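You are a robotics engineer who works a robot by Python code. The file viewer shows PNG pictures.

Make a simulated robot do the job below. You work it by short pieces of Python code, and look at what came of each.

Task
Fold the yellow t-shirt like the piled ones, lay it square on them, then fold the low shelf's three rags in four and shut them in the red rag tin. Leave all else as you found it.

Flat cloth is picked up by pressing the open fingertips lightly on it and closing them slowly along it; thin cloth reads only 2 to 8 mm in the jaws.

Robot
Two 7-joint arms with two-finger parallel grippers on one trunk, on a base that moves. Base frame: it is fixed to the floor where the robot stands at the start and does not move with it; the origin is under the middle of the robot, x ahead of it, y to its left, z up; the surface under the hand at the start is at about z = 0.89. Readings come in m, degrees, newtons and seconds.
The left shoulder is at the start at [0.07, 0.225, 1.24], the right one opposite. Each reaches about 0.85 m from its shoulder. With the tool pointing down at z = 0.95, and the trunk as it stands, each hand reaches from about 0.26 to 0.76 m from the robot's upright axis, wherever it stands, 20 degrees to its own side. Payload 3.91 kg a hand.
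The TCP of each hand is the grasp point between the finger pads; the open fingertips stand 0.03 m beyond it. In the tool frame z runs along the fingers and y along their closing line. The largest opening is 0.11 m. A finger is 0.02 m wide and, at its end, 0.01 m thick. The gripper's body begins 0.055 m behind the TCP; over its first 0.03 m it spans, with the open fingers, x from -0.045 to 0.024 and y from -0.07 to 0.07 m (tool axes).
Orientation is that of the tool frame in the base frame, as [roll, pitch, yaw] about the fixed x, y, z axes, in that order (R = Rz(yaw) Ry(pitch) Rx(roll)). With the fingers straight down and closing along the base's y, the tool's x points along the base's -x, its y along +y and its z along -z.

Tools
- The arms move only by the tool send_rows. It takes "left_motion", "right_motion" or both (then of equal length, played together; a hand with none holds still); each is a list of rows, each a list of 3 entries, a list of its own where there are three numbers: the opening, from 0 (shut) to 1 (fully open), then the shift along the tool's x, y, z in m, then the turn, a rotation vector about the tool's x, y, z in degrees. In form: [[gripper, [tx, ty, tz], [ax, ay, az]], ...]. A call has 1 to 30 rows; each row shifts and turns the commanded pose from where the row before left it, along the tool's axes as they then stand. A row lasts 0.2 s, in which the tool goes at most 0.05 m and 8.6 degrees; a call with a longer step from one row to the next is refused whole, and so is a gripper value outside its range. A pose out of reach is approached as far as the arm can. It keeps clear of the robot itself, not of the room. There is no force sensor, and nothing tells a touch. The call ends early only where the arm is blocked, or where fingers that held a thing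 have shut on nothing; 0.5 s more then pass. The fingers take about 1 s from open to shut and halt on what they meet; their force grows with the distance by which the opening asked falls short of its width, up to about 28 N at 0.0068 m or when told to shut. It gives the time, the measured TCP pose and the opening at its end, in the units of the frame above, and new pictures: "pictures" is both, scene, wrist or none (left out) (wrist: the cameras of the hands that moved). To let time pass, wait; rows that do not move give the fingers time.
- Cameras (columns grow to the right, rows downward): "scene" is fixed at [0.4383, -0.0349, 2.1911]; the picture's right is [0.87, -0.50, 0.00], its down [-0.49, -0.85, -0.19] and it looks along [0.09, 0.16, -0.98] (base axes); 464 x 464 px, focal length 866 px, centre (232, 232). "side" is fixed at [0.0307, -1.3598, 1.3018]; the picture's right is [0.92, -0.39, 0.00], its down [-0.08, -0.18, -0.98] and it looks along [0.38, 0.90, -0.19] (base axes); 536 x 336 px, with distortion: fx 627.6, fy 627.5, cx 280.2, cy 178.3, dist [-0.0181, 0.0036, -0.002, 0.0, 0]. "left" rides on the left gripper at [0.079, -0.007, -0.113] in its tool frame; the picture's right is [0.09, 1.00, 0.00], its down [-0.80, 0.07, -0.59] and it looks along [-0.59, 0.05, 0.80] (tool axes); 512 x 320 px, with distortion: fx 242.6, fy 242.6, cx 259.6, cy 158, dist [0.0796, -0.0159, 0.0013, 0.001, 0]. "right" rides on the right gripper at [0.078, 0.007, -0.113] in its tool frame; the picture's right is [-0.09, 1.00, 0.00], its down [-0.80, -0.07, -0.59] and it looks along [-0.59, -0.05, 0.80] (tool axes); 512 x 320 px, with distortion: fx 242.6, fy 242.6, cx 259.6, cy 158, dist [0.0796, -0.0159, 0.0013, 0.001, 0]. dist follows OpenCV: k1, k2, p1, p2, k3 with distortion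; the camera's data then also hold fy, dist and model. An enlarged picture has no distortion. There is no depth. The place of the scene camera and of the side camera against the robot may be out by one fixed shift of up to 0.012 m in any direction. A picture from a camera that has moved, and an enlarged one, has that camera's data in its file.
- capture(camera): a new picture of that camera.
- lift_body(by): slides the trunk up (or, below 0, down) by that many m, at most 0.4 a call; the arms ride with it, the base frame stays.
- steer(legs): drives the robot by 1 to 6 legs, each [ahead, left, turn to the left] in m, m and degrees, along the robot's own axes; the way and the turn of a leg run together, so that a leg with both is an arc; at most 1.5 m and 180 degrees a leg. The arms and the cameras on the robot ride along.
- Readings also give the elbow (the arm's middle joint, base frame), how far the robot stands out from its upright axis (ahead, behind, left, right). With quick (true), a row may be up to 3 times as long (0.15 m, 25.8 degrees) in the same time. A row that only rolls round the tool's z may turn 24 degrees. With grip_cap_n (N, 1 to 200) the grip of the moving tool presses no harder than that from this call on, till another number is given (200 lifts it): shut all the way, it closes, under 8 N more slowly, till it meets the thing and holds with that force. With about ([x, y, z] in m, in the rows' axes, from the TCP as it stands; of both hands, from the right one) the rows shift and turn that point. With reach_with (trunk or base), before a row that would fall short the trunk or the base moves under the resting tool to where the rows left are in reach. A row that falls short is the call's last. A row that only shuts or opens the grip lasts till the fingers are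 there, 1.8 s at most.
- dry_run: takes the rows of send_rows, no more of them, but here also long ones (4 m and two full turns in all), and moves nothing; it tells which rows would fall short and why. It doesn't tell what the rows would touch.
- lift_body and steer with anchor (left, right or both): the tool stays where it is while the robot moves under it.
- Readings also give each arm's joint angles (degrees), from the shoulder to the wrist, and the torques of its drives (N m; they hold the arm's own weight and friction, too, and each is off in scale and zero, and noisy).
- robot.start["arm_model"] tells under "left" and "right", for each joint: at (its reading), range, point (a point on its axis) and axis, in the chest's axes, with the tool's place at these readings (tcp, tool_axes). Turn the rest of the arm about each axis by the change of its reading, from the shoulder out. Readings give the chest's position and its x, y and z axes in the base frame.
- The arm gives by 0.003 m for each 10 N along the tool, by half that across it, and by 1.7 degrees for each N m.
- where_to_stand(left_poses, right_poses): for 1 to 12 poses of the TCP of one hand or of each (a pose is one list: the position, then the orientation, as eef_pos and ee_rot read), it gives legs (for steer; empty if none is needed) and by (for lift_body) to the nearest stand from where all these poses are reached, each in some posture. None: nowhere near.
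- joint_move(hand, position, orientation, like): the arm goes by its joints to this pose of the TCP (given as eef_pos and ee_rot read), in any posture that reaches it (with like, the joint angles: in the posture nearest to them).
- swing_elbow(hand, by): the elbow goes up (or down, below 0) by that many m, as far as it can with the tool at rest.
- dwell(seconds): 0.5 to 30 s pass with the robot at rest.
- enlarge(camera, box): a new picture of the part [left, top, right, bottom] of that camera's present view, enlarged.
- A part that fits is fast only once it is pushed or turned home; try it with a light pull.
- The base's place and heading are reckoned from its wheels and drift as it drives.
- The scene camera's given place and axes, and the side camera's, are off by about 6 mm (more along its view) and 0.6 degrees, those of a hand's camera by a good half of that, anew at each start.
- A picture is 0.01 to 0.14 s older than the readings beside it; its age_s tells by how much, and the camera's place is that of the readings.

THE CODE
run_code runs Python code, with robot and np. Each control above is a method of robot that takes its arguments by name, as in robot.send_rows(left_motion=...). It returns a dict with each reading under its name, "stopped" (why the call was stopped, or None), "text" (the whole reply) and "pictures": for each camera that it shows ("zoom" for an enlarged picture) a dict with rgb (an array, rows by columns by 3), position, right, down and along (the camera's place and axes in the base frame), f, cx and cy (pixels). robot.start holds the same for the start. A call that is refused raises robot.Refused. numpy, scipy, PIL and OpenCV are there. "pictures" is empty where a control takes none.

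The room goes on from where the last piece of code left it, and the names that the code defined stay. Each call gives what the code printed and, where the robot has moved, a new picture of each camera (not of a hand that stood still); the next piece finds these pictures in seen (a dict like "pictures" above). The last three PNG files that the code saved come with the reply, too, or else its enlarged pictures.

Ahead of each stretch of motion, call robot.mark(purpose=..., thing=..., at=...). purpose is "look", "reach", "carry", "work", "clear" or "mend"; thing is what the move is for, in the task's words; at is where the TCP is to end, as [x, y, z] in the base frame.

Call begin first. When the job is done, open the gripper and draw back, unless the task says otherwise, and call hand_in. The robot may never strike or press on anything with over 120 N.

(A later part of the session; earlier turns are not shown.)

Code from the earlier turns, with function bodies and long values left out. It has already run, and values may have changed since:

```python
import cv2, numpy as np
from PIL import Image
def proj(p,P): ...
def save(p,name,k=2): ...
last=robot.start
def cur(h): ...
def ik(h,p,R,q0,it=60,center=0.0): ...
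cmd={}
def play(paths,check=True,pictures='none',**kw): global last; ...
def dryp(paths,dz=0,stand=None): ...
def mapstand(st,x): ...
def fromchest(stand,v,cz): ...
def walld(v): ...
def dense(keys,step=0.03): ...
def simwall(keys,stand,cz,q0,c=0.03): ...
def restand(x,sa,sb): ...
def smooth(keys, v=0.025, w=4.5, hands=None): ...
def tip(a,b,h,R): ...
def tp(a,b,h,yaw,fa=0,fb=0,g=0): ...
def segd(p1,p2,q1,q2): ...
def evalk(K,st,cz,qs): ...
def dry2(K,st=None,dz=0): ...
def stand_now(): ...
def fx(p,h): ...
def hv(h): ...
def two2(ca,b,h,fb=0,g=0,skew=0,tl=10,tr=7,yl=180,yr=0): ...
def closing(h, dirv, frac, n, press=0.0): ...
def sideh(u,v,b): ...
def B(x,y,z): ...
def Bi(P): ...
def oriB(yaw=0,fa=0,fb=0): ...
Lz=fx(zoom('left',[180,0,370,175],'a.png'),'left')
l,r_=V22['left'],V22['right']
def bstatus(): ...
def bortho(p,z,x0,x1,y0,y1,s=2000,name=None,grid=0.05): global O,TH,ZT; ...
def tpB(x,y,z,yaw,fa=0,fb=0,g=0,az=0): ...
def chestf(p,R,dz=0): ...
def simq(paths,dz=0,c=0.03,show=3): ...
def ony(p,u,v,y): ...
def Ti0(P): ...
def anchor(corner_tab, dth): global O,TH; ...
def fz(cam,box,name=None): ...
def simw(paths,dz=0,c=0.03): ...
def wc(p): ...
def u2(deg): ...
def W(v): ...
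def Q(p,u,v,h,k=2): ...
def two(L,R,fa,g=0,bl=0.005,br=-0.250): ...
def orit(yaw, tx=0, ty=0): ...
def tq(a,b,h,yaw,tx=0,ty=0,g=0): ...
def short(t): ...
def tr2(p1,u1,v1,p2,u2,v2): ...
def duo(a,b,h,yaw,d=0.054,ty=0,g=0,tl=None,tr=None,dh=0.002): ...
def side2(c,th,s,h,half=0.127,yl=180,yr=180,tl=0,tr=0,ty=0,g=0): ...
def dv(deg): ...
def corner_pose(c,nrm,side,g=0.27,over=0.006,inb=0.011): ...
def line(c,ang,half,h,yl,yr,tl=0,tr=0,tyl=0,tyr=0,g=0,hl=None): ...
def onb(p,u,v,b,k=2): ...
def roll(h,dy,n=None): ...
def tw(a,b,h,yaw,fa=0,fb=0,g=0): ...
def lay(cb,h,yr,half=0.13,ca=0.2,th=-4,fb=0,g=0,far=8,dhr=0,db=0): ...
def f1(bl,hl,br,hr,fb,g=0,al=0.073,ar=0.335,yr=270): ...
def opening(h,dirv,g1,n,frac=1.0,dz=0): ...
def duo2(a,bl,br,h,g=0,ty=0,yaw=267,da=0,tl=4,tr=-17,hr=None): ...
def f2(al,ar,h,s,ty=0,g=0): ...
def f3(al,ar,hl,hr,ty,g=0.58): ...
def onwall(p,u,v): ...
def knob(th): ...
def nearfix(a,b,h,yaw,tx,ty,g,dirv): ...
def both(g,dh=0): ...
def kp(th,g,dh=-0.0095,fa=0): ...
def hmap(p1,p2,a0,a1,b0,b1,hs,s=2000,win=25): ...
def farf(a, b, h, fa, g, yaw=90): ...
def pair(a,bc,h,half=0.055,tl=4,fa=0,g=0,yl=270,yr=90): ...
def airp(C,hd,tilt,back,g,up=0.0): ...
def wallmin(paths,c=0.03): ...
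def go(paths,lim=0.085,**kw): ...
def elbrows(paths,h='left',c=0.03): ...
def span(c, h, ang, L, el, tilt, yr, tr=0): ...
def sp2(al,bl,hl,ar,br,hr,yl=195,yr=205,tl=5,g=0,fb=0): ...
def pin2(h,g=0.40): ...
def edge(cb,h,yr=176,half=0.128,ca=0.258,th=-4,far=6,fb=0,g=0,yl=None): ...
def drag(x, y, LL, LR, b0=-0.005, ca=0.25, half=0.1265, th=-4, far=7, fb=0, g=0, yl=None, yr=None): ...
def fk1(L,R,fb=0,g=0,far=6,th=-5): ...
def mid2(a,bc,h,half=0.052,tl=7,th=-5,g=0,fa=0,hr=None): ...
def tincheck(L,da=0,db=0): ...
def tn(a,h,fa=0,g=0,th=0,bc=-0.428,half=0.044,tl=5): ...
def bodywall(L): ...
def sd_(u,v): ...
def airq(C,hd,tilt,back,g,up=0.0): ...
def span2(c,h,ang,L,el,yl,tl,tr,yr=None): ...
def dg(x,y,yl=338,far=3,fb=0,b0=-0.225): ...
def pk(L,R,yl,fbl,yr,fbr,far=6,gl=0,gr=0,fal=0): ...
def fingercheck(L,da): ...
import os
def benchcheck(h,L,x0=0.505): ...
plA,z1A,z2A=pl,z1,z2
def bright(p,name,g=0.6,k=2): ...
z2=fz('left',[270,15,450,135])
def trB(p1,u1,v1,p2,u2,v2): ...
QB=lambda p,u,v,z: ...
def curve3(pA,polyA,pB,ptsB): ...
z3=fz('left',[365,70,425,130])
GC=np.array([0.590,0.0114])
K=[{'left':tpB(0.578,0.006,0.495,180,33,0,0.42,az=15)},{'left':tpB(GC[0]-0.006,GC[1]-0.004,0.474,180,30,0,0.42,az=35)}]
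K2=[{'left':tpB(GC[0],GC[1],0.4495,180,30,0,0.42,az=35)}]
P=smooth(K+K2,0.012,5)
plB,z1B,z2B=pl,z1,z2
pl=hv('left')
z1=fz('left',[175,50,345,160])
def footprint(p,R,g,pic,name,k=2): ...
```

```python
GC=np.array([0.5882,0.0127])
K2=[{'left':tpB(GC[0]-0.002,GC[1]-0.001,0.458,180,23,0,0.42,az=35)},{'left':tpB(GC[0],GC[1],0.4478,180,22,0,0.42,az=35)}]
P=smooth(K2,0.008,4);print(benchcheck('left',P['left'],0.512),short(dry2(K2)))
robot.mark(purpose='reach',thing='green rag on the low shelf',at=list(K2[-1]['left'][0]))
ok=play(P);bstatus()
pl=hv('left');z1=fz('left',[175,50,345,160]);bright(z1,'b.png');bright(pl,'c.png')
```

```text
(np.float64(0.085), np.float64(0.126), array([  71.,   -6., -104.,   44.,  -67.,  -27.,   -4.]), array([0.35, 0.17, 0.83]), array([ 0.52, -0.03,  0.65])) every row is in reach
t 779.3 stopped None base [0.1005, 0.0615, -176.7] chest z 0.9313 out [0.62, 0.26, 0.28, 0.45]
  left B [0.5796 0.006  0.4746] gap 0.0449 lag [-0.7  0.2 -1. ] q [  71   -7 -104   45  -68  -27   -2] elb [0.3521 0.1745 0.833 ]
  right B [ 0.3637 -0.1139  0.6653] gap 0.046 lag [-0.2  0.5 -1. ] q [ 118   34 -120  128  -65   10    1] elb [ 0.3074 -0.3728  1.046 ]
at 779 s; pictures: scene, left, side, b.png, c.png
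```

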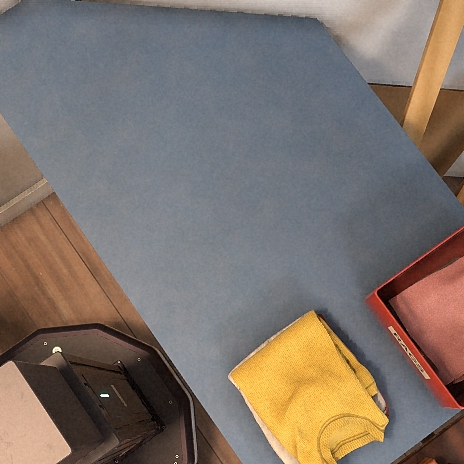

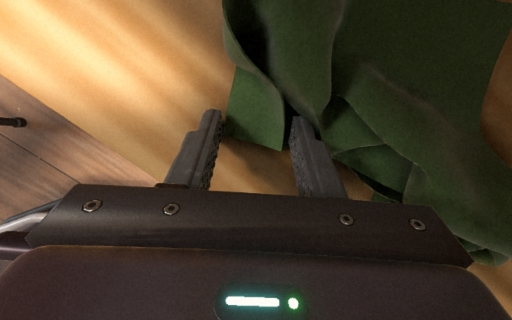

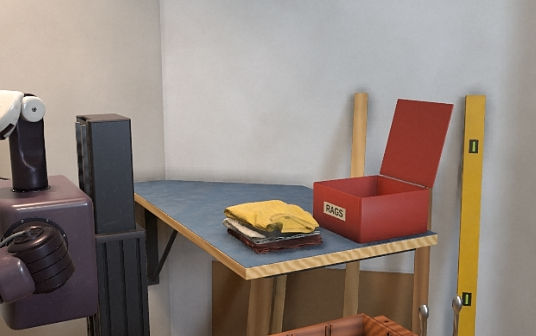

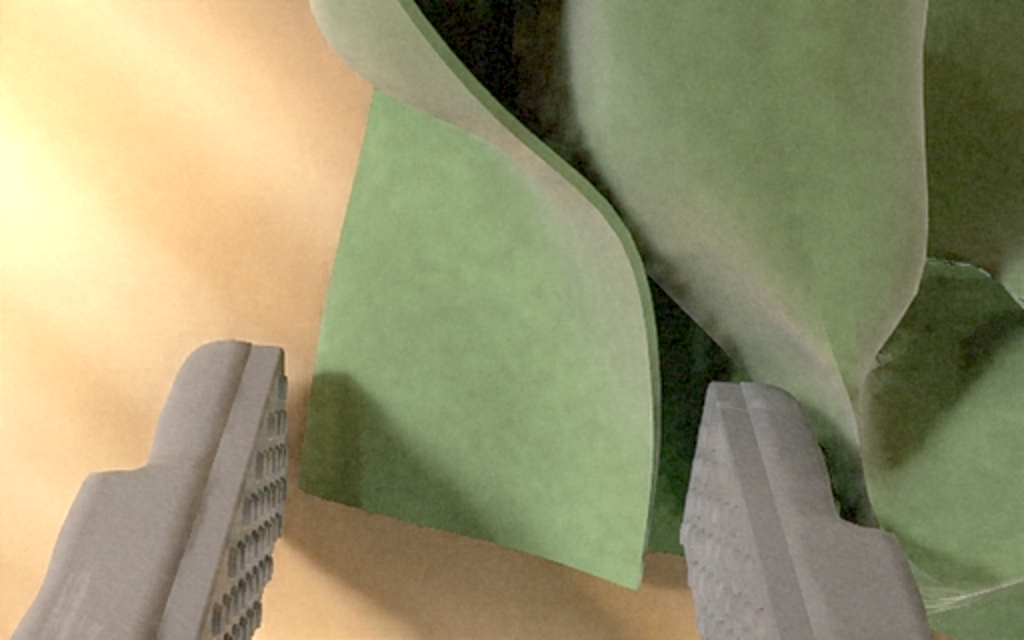

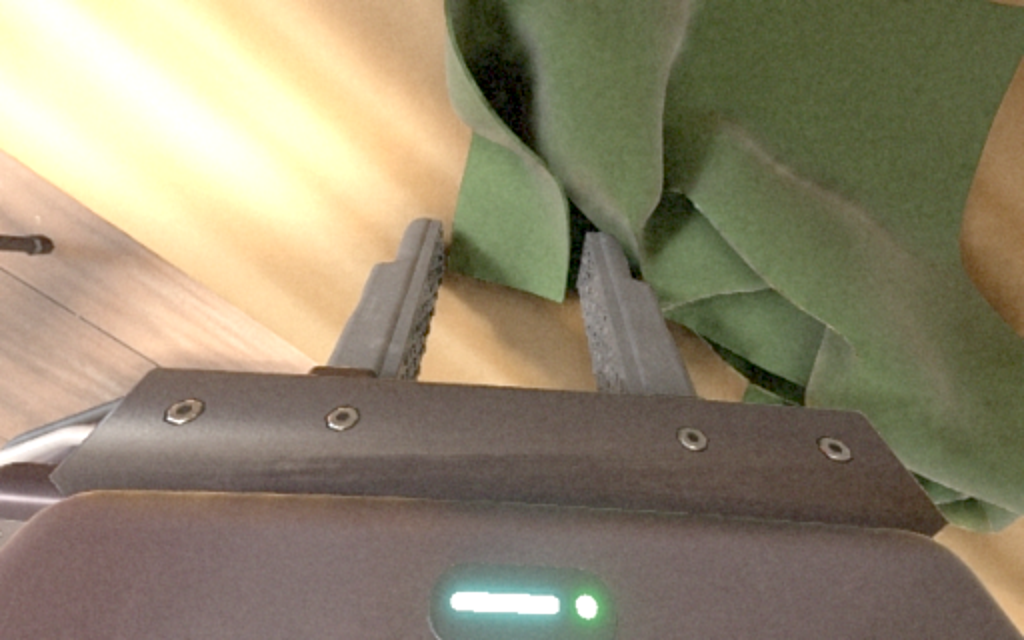

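```python
nB=np.array([np.cos(np.radians(125)),np.sin(np.radians(125))]);tB=np.array([np.cos(np.radians(35)),np.sin(np.radians(35))])
def sw(g,dz=0,dt=0,dn=0):
    c=GC+nB*((0.42-g)*0.055+dn)+tB*dt;return tpB(c[0],c[1],0.4478+dz,180,22,0,g,az=35)
robot.mark(purpose='reach',thing='green rag (corner)',at=list(sw(0.05)[0]))
ok=play({'left':[sw(0.385,0,-0.0005),sw(0.35,0,-0.001),sw(0.315,0,-0.0015),sw(0.28,0,-0.002),sw(0.245,0.0005,-0.002)]});bstatus()
pl=hv('left');z1=fz('left',[175,50,345,160]);bright(z1,'b.png')
```

```text
t 780.6 stopped None base [0.1005, 0.0615, -176.7] chest z 0.9313 out [0.61, 0.26, 0.28, 0.45]
  left B [0.5732 0.0128 0.4746] gap 0.0265 lag [-1.4  0.1 -1.5] q [  72   -4 -104   48  -68  -28   -1] elb [0.3548 0.1854 0.833 ]
  right B [ 0.3638 -0.1138  0.6653] gap 0.046 lag [-0.2  0.4 -1. ] q [ 118   34 -120  128  -65   10    1] elb [ 0.3085 -0.3729  1.0459]
at 781 s; pictures: scene, left, side, b.png
```

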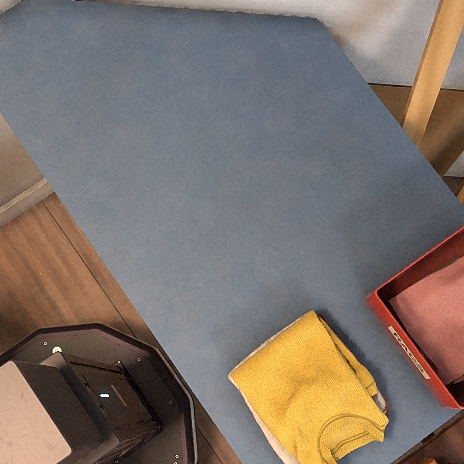

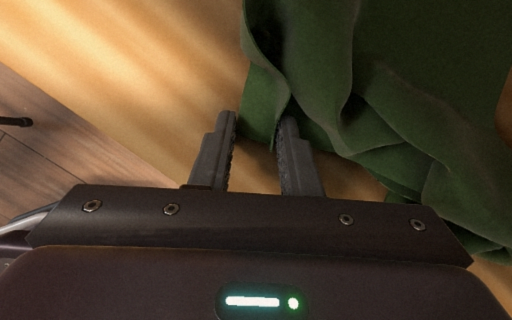

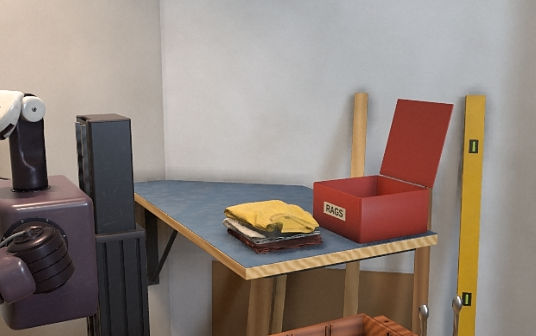

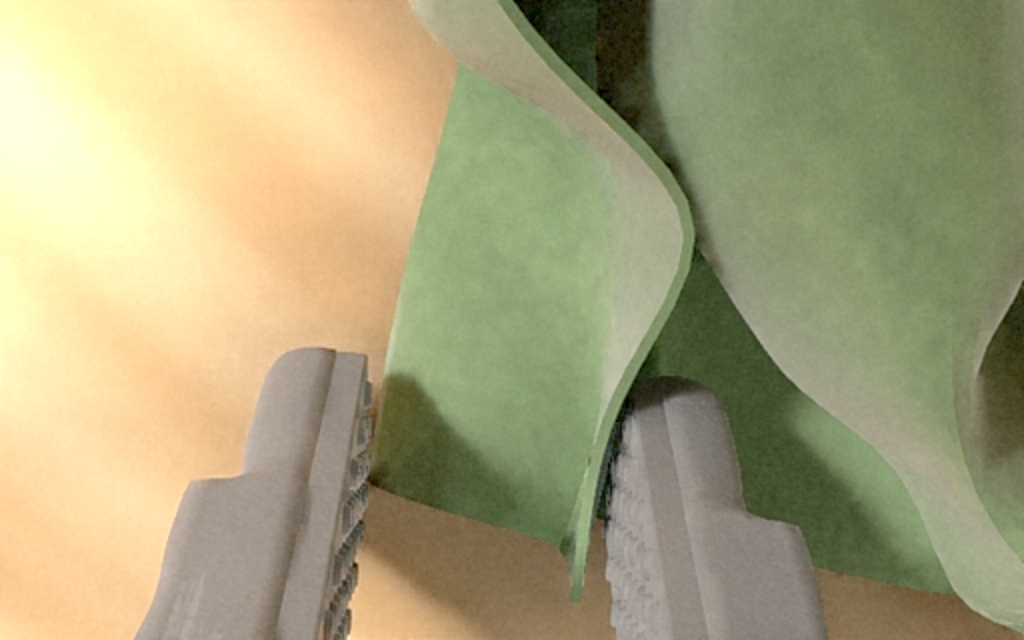

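```python
robot.mark(purpose='reach',thing='green rag (corner)',at=list(sw(0.05,0.008)[0]))
L=[sw(0.2,0.002,-0.003),sw(0.16,0.004,-0.0035),sw(0.12,0.006,-0.004,-0.001),sw(0.08,0.0075,-0.004,-0.002),sw(0.05,0.008,-0.004,-0.002)];L.append((L[-1][0],L[-1][1],0))
ok=play({'left':L});bstatus()
pl=hv('left');z1=fz('left',[175,50,345,160]);bright(z1,'b.png');bright(pl,'c.png')
```

```text
t 782.4 stopped None base [0.1005, 0.0615, -176.7] chest z 0.9314 out [0.6, 0.26, 0.28, 0.45]
  left B [0.5659 0.0191 0.483 ] gap 0.0027 lag [-0.7 -0.1 -0.6] q [  72   -2 -103   54  -70  -29    1] elb [0.3576 0.2002 0.837 ]
  right B [ 0.3638 -0.1138  0.6653] gap 0.046 lag [-0.2  0.4 -1. ] q [ 118   34 -120  128  -65   10    1] elb [ 0.3085 -0.3729  1.0459]
at 783 s; pictures: scene, left, side, b.png, c.png
```

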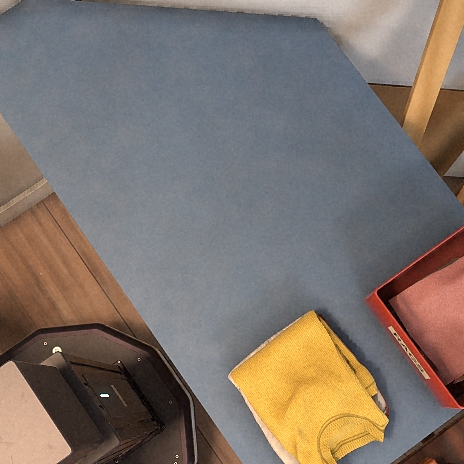

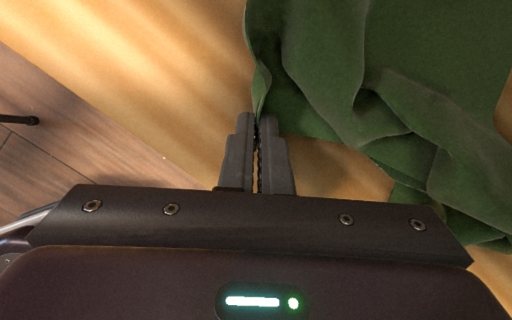

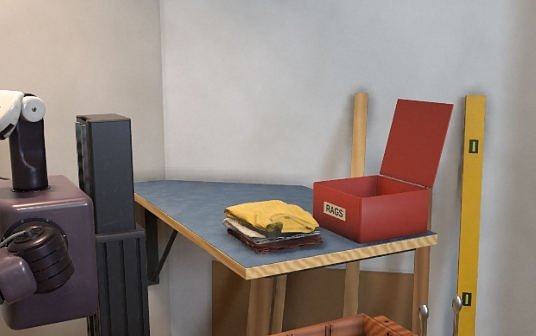

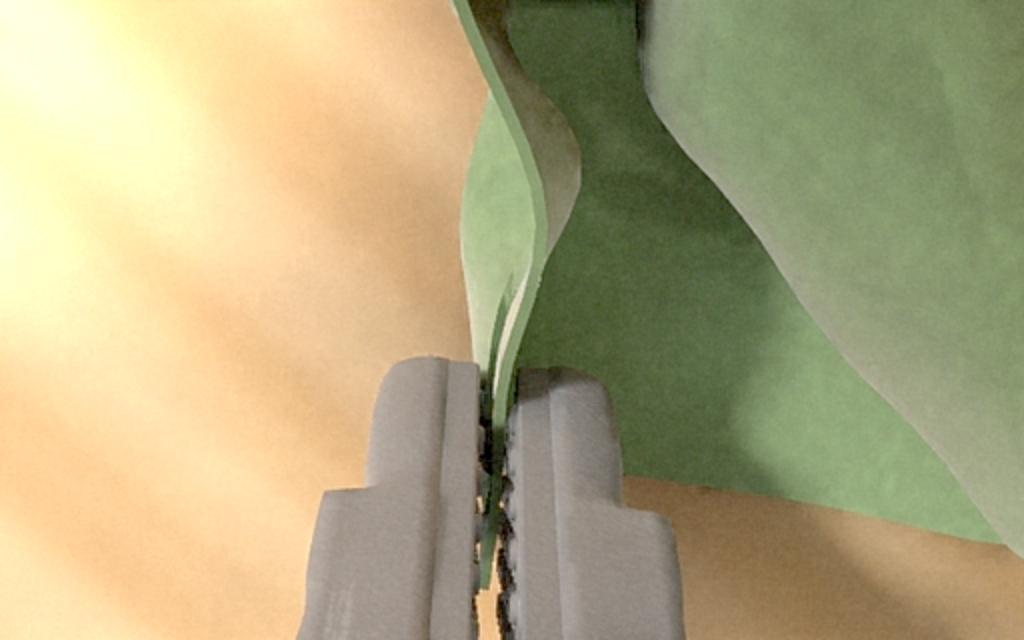

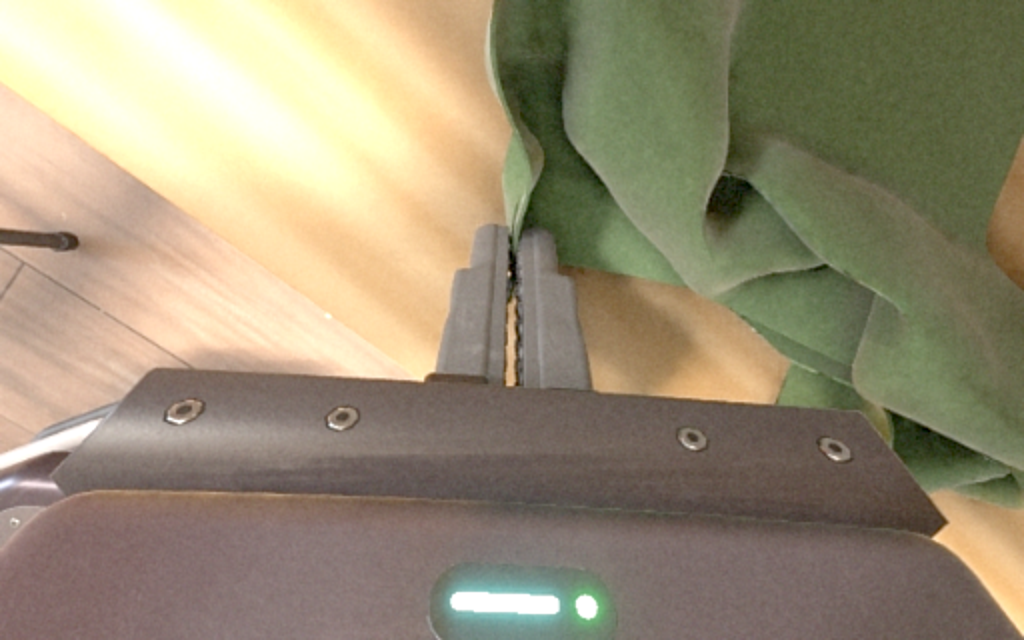

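```python
KL=[tpB(0.570,0.034,0.463,180,22,-10,0,az=37),tpB(0.565,0.043,0.468,180,18,-20,0,az=40),tpB(0.560,0.050,0.472,180,15,-27,0,az=42)]
KR=[tpB(0.40,-0.16,0.595,135,10,3,0.38),tpB(0.46,-0.165,0.545,75,18,8,0.35),tpB(0.560,-0.128,0.505,0,25,8,0.33,az=25)]
K=[{'left':a,'right':b} for a,b in zip(KL,KR)]
print(short(dry2(K)))
P=smooth(K,0.022,8);print(len(P['left']),benchcheck('left',P['left'],0.512),benchcheck('right',P['right'],0.512))
```

```text
every row is in reach
22 (np.float64(0.088), np.float64(0.139), array([  71.,   30., -104.,   90.,  -37.,  -32.,   -5.]), array([0.33, 0.36, 0.84]), array([0.46, 0.09, 0.66])) (np.float64(0.08), np.float64(0.048), array([  80.,   44., -107.,   93.,  -40.,  -10.,  107.]), array([ 0.3 , -0.42,  0.88]), array([ 0.49, -0.19,  0.7 ]))
at 783 s; pictures: scene, side
```

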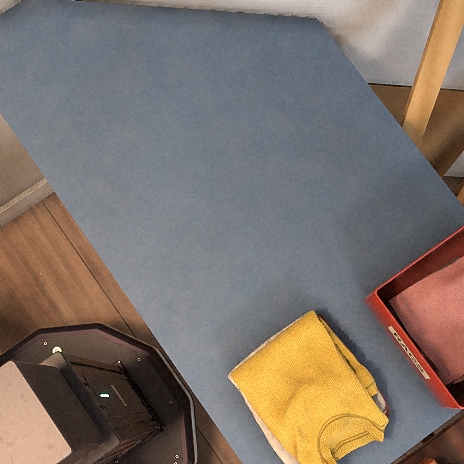

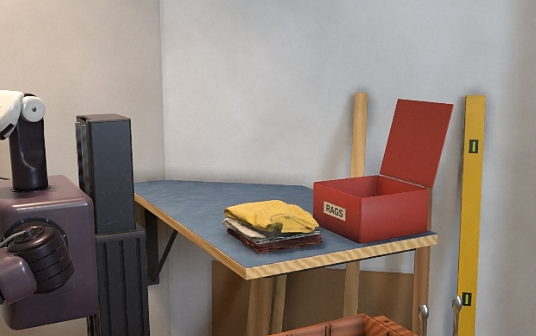

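```python
for k,v in list(globals().items()):
    if isinstance(v,dict) and 'rgb' in v and 'position' in v and v['position'][0]<-0.05:print(k,np.round(Bi(v['position']),3),v['f'])
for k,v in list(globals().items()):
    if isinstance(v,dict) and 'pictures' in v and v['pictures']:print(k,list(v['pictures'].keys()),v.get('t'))
pr=hv('right');save(pr,'a.png');save(Lz,'b.png')
print(os.path.getmtime('l0.png'),os.path.getmtime('l.png'),os.path.getmtime('r.png'),os.path.getmtime('a.png'))
```

```text
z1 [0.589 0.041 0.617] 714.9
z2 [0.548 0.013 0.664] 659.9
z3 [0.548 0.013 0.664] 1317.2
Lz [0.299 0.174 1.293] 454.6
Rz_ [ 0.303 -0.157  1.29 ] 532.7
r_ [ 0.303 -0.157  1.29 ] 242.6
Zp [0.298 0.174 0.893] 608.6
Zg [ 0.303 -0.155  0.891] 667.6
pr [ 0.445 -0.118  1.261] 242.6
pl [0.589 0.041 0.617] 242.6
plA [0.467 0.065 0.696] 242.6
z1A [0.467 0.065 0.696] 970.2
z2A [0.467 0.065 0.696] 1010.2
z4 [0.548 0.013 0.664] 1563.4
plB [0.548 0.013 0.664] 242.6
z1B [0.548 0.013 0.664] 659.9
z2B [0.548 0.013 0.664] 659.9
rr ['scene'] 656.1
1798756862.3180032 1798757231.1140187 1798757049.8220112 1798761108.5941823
at 783 s; pictures: a.png, b.png
```

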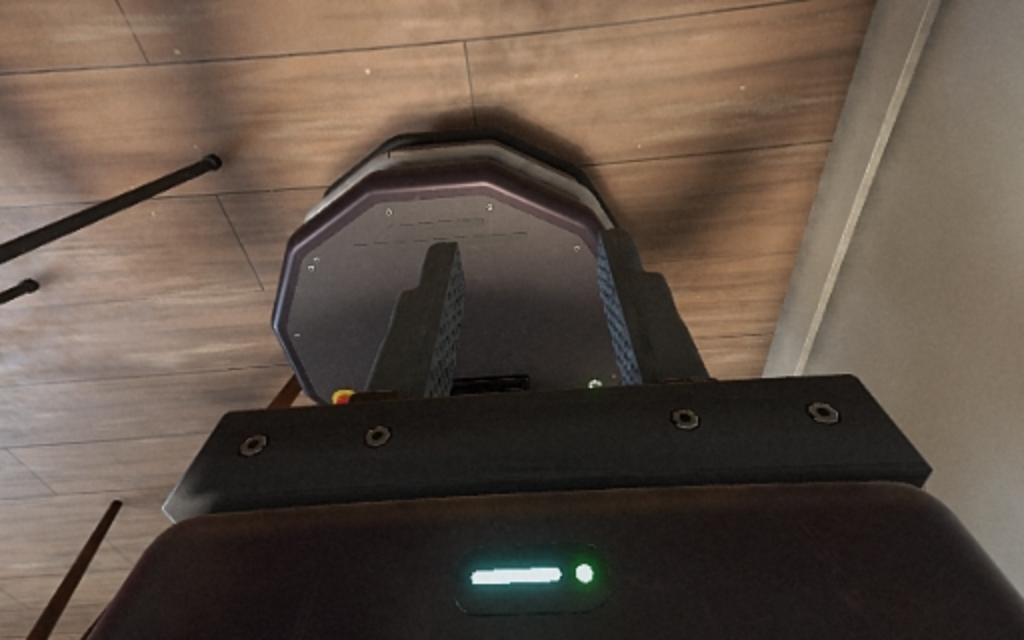

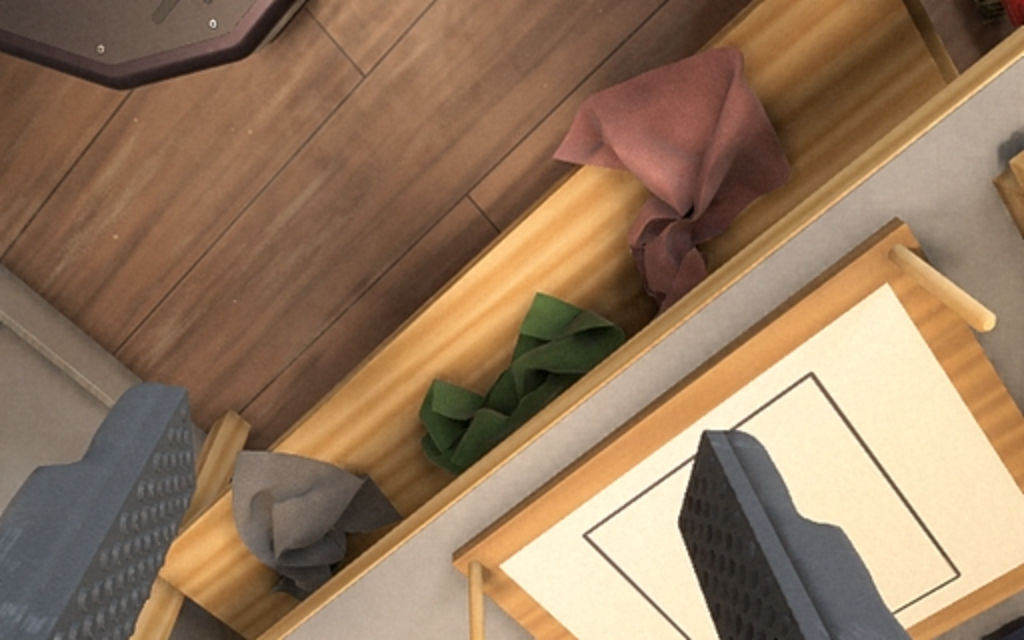

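```python
def cam_at(h,pic,p,R):
    p0,R0=cur(h);M=R@R0.T;q=dict(pic);q['position']=p+M@(np.array(pic['position'])-p0)
    for k in('right','down','along'):q[k]=M@np.array(pic[k])
    return q
pl=hv('left')
pl764=cam_at('left',pl,B(0.365,0.124,1.15),oriB(180))
print(np.round(pl764['position'],3),np.round(pl764['along'],2))
print('back corner',trB(pl764,168,158,r_,917,315),'seat/back junction',trB(pl764,255,163,r_,890,232),trB(pl764,272,135,r_,850,205))
for z in (0.7,0.75,0.8):print(z,QB(pl764,168,158,z),QB(pl764,100,0,z),QB(r_,917,315,z),QB(r_,840,372,z),QB(r_,757,290,z))
```

```text
[-0.335 -0.093  1.263] [ 0.59  0.09 -0.8 ]
back corner (array([0.2486, 0.4479, 0.7891]), [0.0024, 0.0024]) seat/back junction (array([0.1977, 0.4375, 0.6551]), [0.0039, 0.0039]) (array([0.1927, 0.4675, 0.5249]), [0.0013, 0.0013])
0.7 [0.2146 0.5057 0.7   ] [0.3603 0.5147 0.7   ] [0.2367 0.5585 0.7   ] [0.3625 0.5873 0.7   ] [0.3618 0.3544 0.7   ]
0.75 [0.235  0.4722 0.75  ] [0.3677 0.4804 0.75  ] [0.2423 0.4979 0.75  ] [0.3574 0.5242 0.75  ] [0.3568 0.3111 0.75  ]
0.8 [0.2553 0.4388 0.8   ] [0.3751 0.4462 0.8   ] [0.2479 0.4373 0.8   ] [0.3524 0.4612 0.8   ] [0.3518 0.2678 0.8   ]
at 783 s; pictures: none, as the robot has not moved
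```

```python
KL=[tpB(0.571,0.031,0.460,180,22,-5,0,az=36),tpB(0.568,0.037,0.464,180,22,-10,0,az=37),tpB(0.565,0.042,0.467,180,22,-14,0,az=38)]
K=[{'left':a,'right':b} for a,b in zip(KL,KR)]
print(short(dry2(K)))
P=smooth(K,0.022,8);bl=benchcheck('left',P['left'],0.512);print(len(P['left']),bl,benchcheck('right',P['right'],0.512))
if bl[3][1]<0.32:
    robot.mark(purpose='reach',thing='green rag (second corner)',at=list(KR[-1][0]))
    ok=play(P);bstatus()
    pr=hv('right');bright(pr,'c.png');pl=hv('left');bright(pl,'a.png');z2=fz('right',[185,40,355,150]);bright(z2,'b.png')
```

```text
every row is in reach
22 (np.float64(0.088), np.float64(0.137), array([  74.,   16., -105.,   79.,  -56.,  -35.,    3.]), array([0.35, 0.29, 0.85]), array([0.47, 0.03, 0.66])) (np.float64(0.08), np.float64(0.048), array([  80.,   44., -107.,   93.,  -40.,  -10.,  107.]), array([ 0.3 , -0.42,  0.88]), array([ 0.49, -0.19,  0.7 ]))
t 787.7 stopped None base [0.1005, 0.0615, -176.7] chest z 0.9314 out [0.58, 0.26, 0.36, 0.5]
  left B [0.5531 0.041  0.4931] gap 0.0023 lag [-1.1 -0.1 -0.9] q [  75   16 -106   79  -56  -35    4] elb [0.3558 0.2905 0.849 ]
  right B [ 0.55   -0.1378  0.5303] gap 0.0371 lag [ 0.4  0.7 -1.6] q [  84   44 -113   94  -37   -8  110] elb [ 0.302  -0.4166  0.9   ]
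at 788 s; pictures: scene, right, left, side, c.png, a.png, b.png
```

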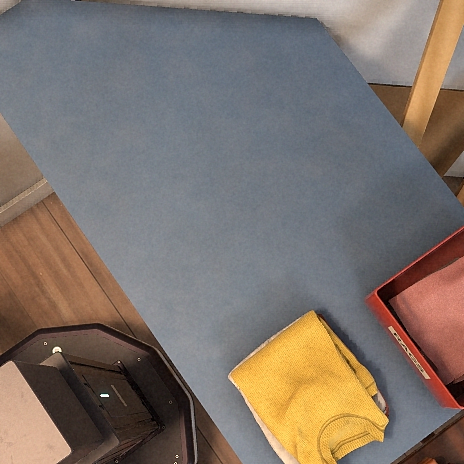

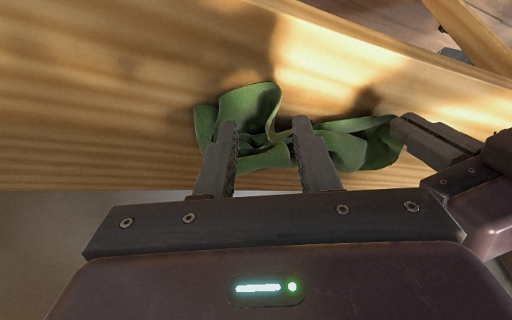

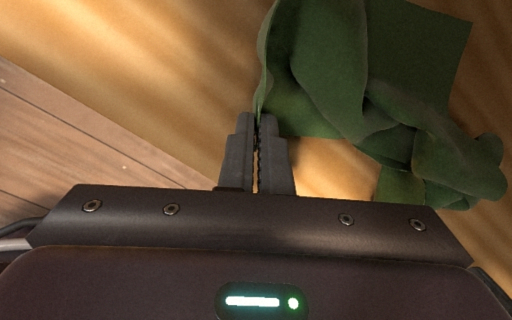

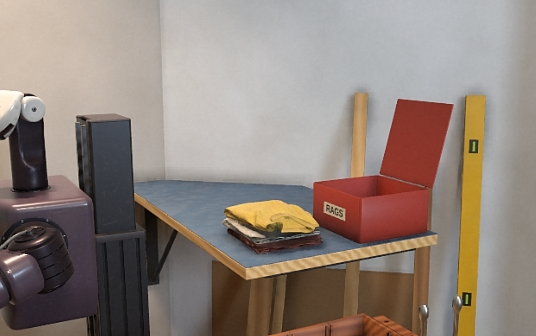

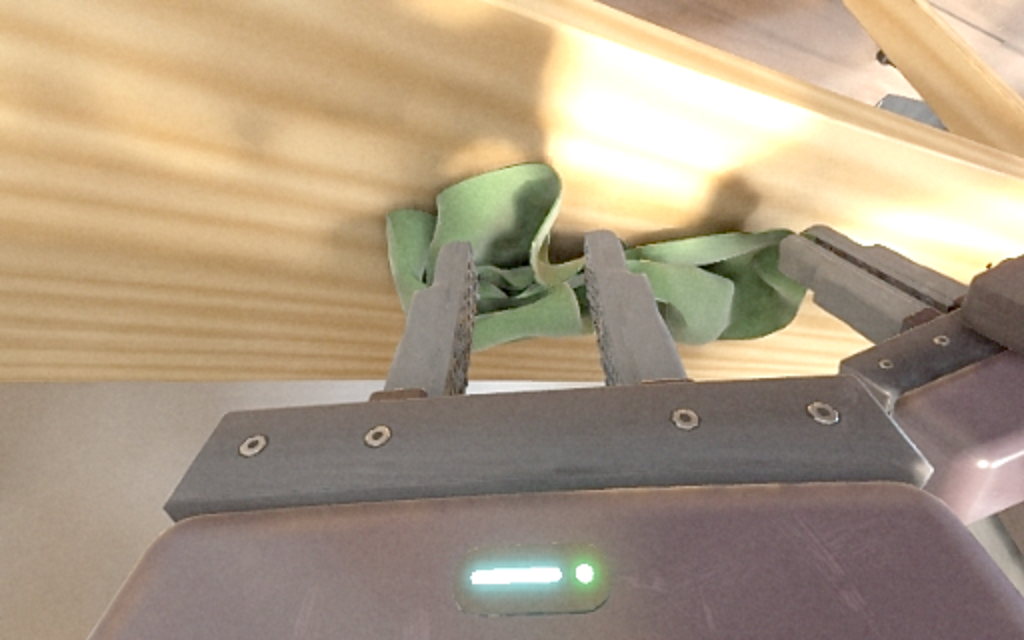

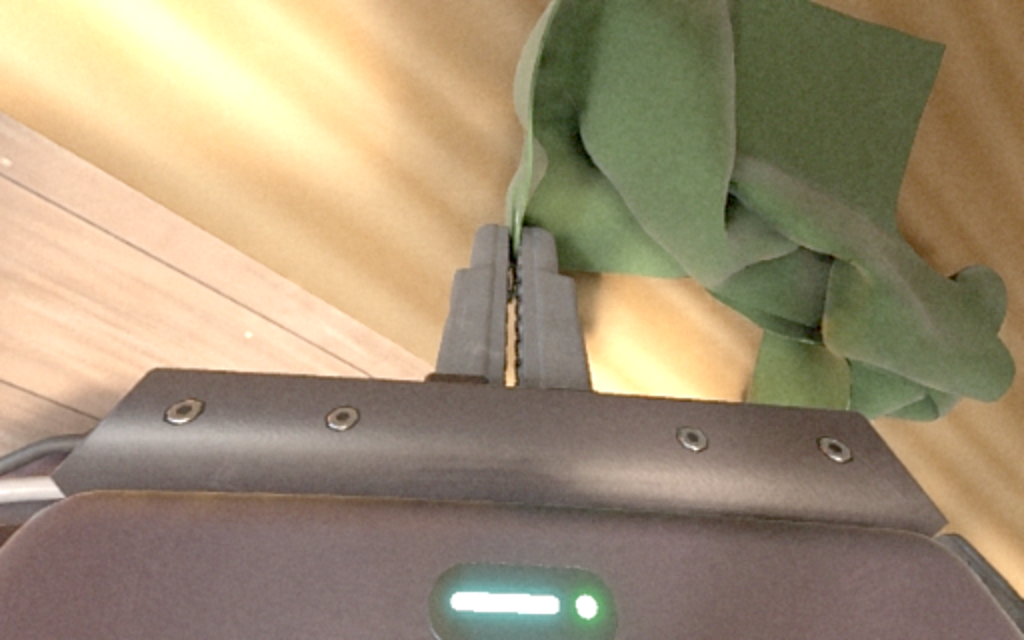

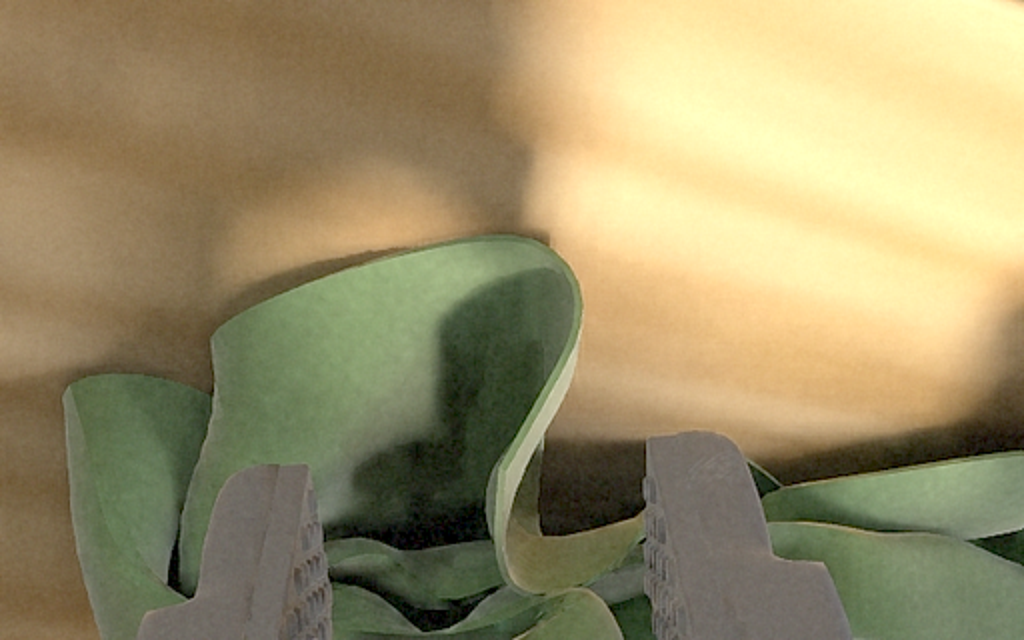

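```python
print('C2',trB(z2A,825,125,z2,499,468),trB(z3,588,348,z2,499,468))
print('fold',trB(z3,228,632,z2,560,255))
print('arch\n',curve3(z3,[(588,348),(520,250),(450,160),(380,85),(320,35),(250,0)],z2,[(494,500),(497,540),(505,575),(520,594)]))
print(np.round(Bi(z2['position']),3))
```

```text
C2 (array([ 0.5774, -0.1145,  0.4791]), [0.0019, 0.0019]) (array([ 0.5783, -0.1149,  0.4788]), [0.0025, 0.0025])
fold (array([ 0.5661, -0.1029,  0.4459]), [0.0007, 0.0007])
arch
 [[ 0.5793 -0.1144  0.4816  5.2918]
 [ 0.5845 -0.1114  0.4835  0.1241]
 [ 0.5906 -0.1075  0.4846  0.2037]
 [ 0.5917 -0.105   0.4869  0.1055]]
[ 0.445 -0.199  0.595]
at 788 s; pictures: none, as the robot has not moved
```

```python
K=[{'right':tpB(0.578,-0.1145,0.488,0,25,10,0.29,az=25)},{'right':tpB(0.590,-0.104,0.4605,0,25,11,0.26,az=25)}]
P=smooth(K,0.012,5);print(short(dry2(K)),benchcheck('right',P['right'],0.512))
robot.mark(purpose='reach',thing='green rag (second corner)',at=list(K[-1]['right'][0]))
ok=play(P);bstatus()
pr=hv('right');bright(pr,'c.png');pl=hv('left');bright(pl,'a.png');z2=fz('right',[185,50,355,160]);bright(z2,'b.png')
```

```text
every row is in reach (np.float64(0.074), np.float64(0.2), array([  77.,   34., -111.,   79.,  -33.,   -2.,  106.]), array([ 0.32, -0.38,  0.87]), array([ 0.53, -0.18,  0.66]))
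t 790.5 stopped None base [0.1005, 0.0615, -176.7] chest z 0.9313 out [0.61, 0.26, 0.36, 0.46]
  left B [0.5531 0.041  0.4928] gap 0.0023 lag [-1.1 -0.1 -1.2] q [  75   16 -106   79  -56  -35    4] elb [0.3558 0.2905 0.849 ]
  right B [ 0.5825 -0.1149  0.4864] gap 0.0281 lag [-1.3  0.4 -0.8] q [  78   35 -112   79  -33   -2  106] elb [ 0.3243 -0.3778  0.869 ]
at 790 s; pictures: scene, right, side, c.png, a.png, b.png
```

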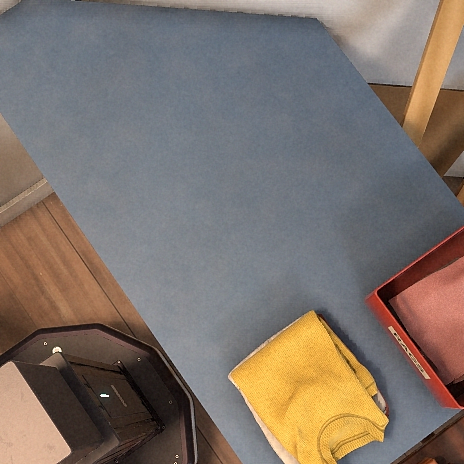

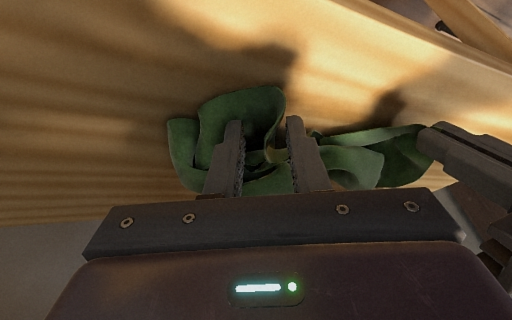

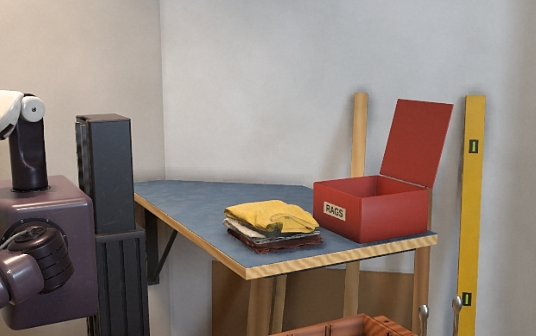

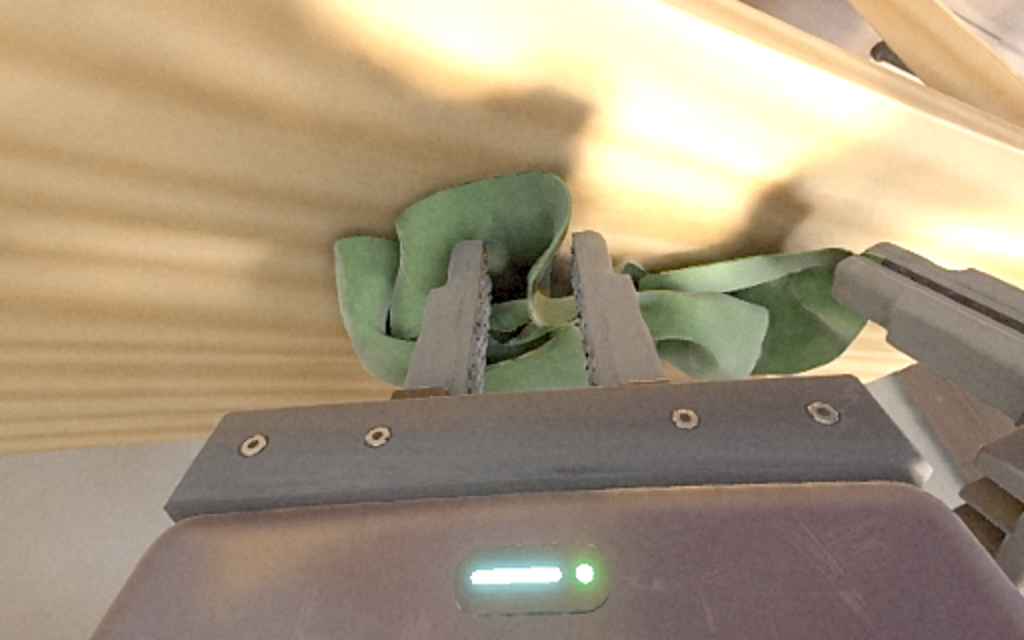

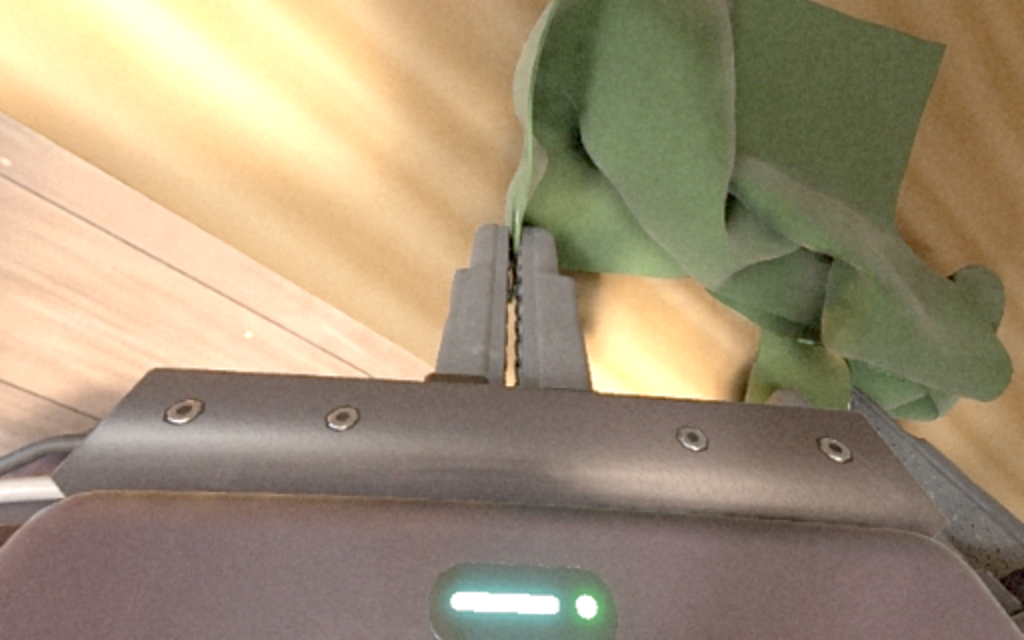

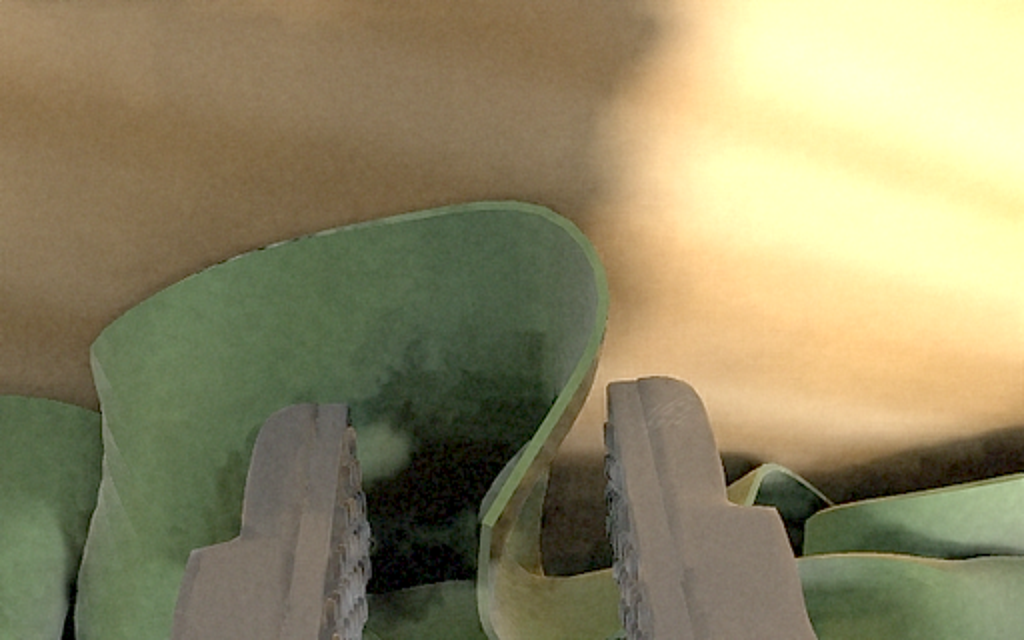

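```python
p,R=cmd['right'];y=R[:,1]*np.sign((Bi(p+R[:,1])-Bi(p))[1])
L=[(p+y*0.004*s,R,g) for s,g in ((0.25,0.2),(0.5,0.14),(0.8,0.08),(1,0.05),(1,0))]
robot.mark(purpose='reach',thing='green rag (second corner)',at=list(L[-1][0]))
ok=play({'right':L});bstatus()
z2=fz('right',[185,50,355,160]);bright(z2,'b.png')
```

```text
t 791.6 stopped None base [0.1005, 0.0615, -176.7] chest z 0.9313 out [0.61, 0.26, 0.36, 0.46]
  left B [0.5531 0.0409 0.4928] gap 0.0023 lag [-1.1  0.  -1.2] q [  75   16 -106   79  -56  -35    4] elb [0.3558 0.2905 0.849 ]
  right B [ 0.5806 -0.1124  0.4869] gap 0.002 lag [-1.5  1.3 -1. ] q [  78   35 -112   80  -33   -3  106] elb [ 0.3243 -0.3778  0.869 ]
at 792 s; pictures: scene, right, side, b.png
```

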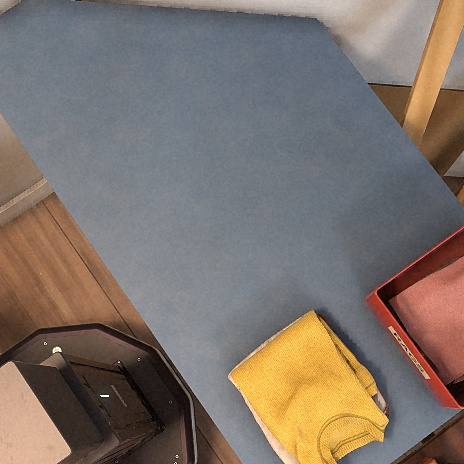

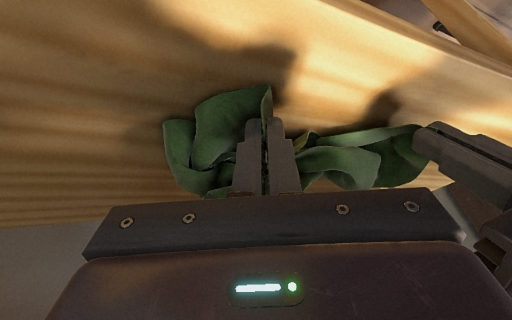

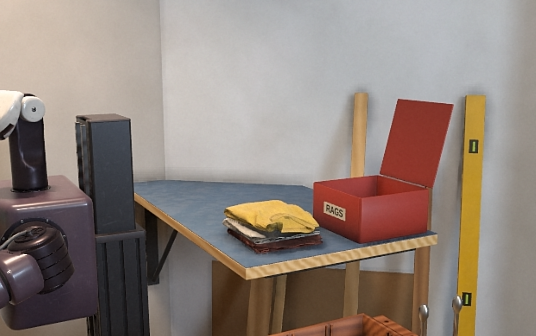

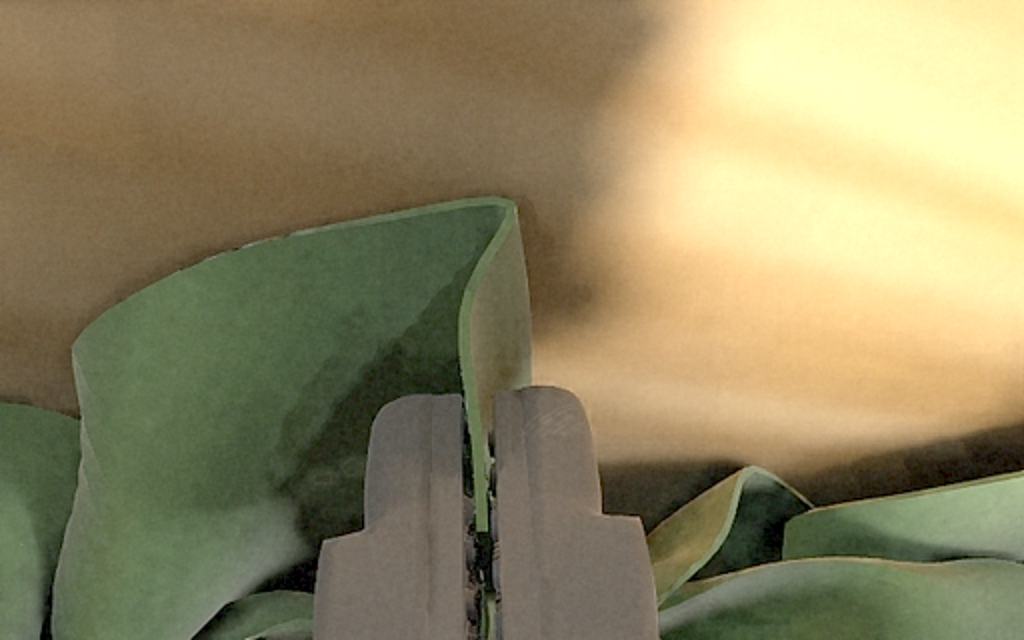

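```python
KL=[tpB(0.535,0.055,0.497,228,22,-8,0),tpB(0.46,0.075,0.56,248,18,-8,0),tpB(0.39,0.09,0.66,262,8,-8,0),tpB(0.36,0.10,0.76,270,0,-8,0)]
KR=[tpB(0.55,-0.135,0.495,40,20,18,0),tpB(0.465,-0.155,0.56,65,18,14,0),tpB(0.39,-0.145,0.66,82,8,10,0),tpB(0.36,-0.135,0.76,90,0,8,0)]
K=[{'left':a,'right':b} for a,b in zip(KL,KR)]
print(short(dry2(K)))
P=smooth(K,0.022,6);print(len(P['left']),benchcheck('left',P['left'],0.512),benchcheck('right',P['right'],0.512))
def elbpath(h,L):
    C=np.array(last['chest axes']).T;c0=np.array(last['chest position']);q=np.array(last[h+'_joint angles']);o=[]
    for p,R,g in L:
        q,e,pts=ik(h,*chestf(p,R,0),q,it=10,center=0.03);E=Bi(c0+C@pts[3]);o.append(np.r_[E,np.hypot(E[0],E[1])])
    return np.round(o,3)
print(elbpath('left',P['left'])[::2]);print(elbpath('right',P['right'])[::2])
```

```text
every row is in reach
20 (np.float64(0.101), np.float64(0.097), array([120.,  44., -96., 129., -79.,  26.,  88.]), array([0.27, 0.42, 1.04]), array([0.36, 0.13, 0.98])) (np.float64(0.083), np.float64(0.155), array([ 129.,   50., -106.,  131.,  -76.,   29.,   83.]), array([ 0.24, -0.44,  1.06]), array([ 0.36, -0.17,  0.98]))
[[0.354 0.299 0.85  0.463]
 [0.34  0.343 0.854 0.482]
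 [0.327 0.37  0.858 0.494]
 [0.319 0.386 0.866 0.501]
 [0.314 0.398 0.878 0.507]
 [0.314 0.404 0.901 0.511]
 [0.312 0.409 0.932 0.514]
 [0.305 0.414 0.966 0.515]
 [0.294 0.418 1.002 0.511]
 [0.28  0.42  1.033 0.504]]
[[ 0.323 -0.385  0.871  0.502]
 [ 0.306 -0.413  0.891  0.514]
 [ 0.288 -0.436  0.91   0.523]
 [ 0.269 -0.455  0.926  0.528]
 [ 0.256 -0.465  0.94   0.531]
 [ 0.251 -0.468  0.956  0.531]
 [ 0.25  -0.466  0.975  0.528]
 [ 0.25  -0.46   0.998  0.524]
 [ 0.247 -0.454  1.023  0.517]
 [ 0.242 -0.446  1.048  0.507]]
at 792 s; pictures: scene, side
```

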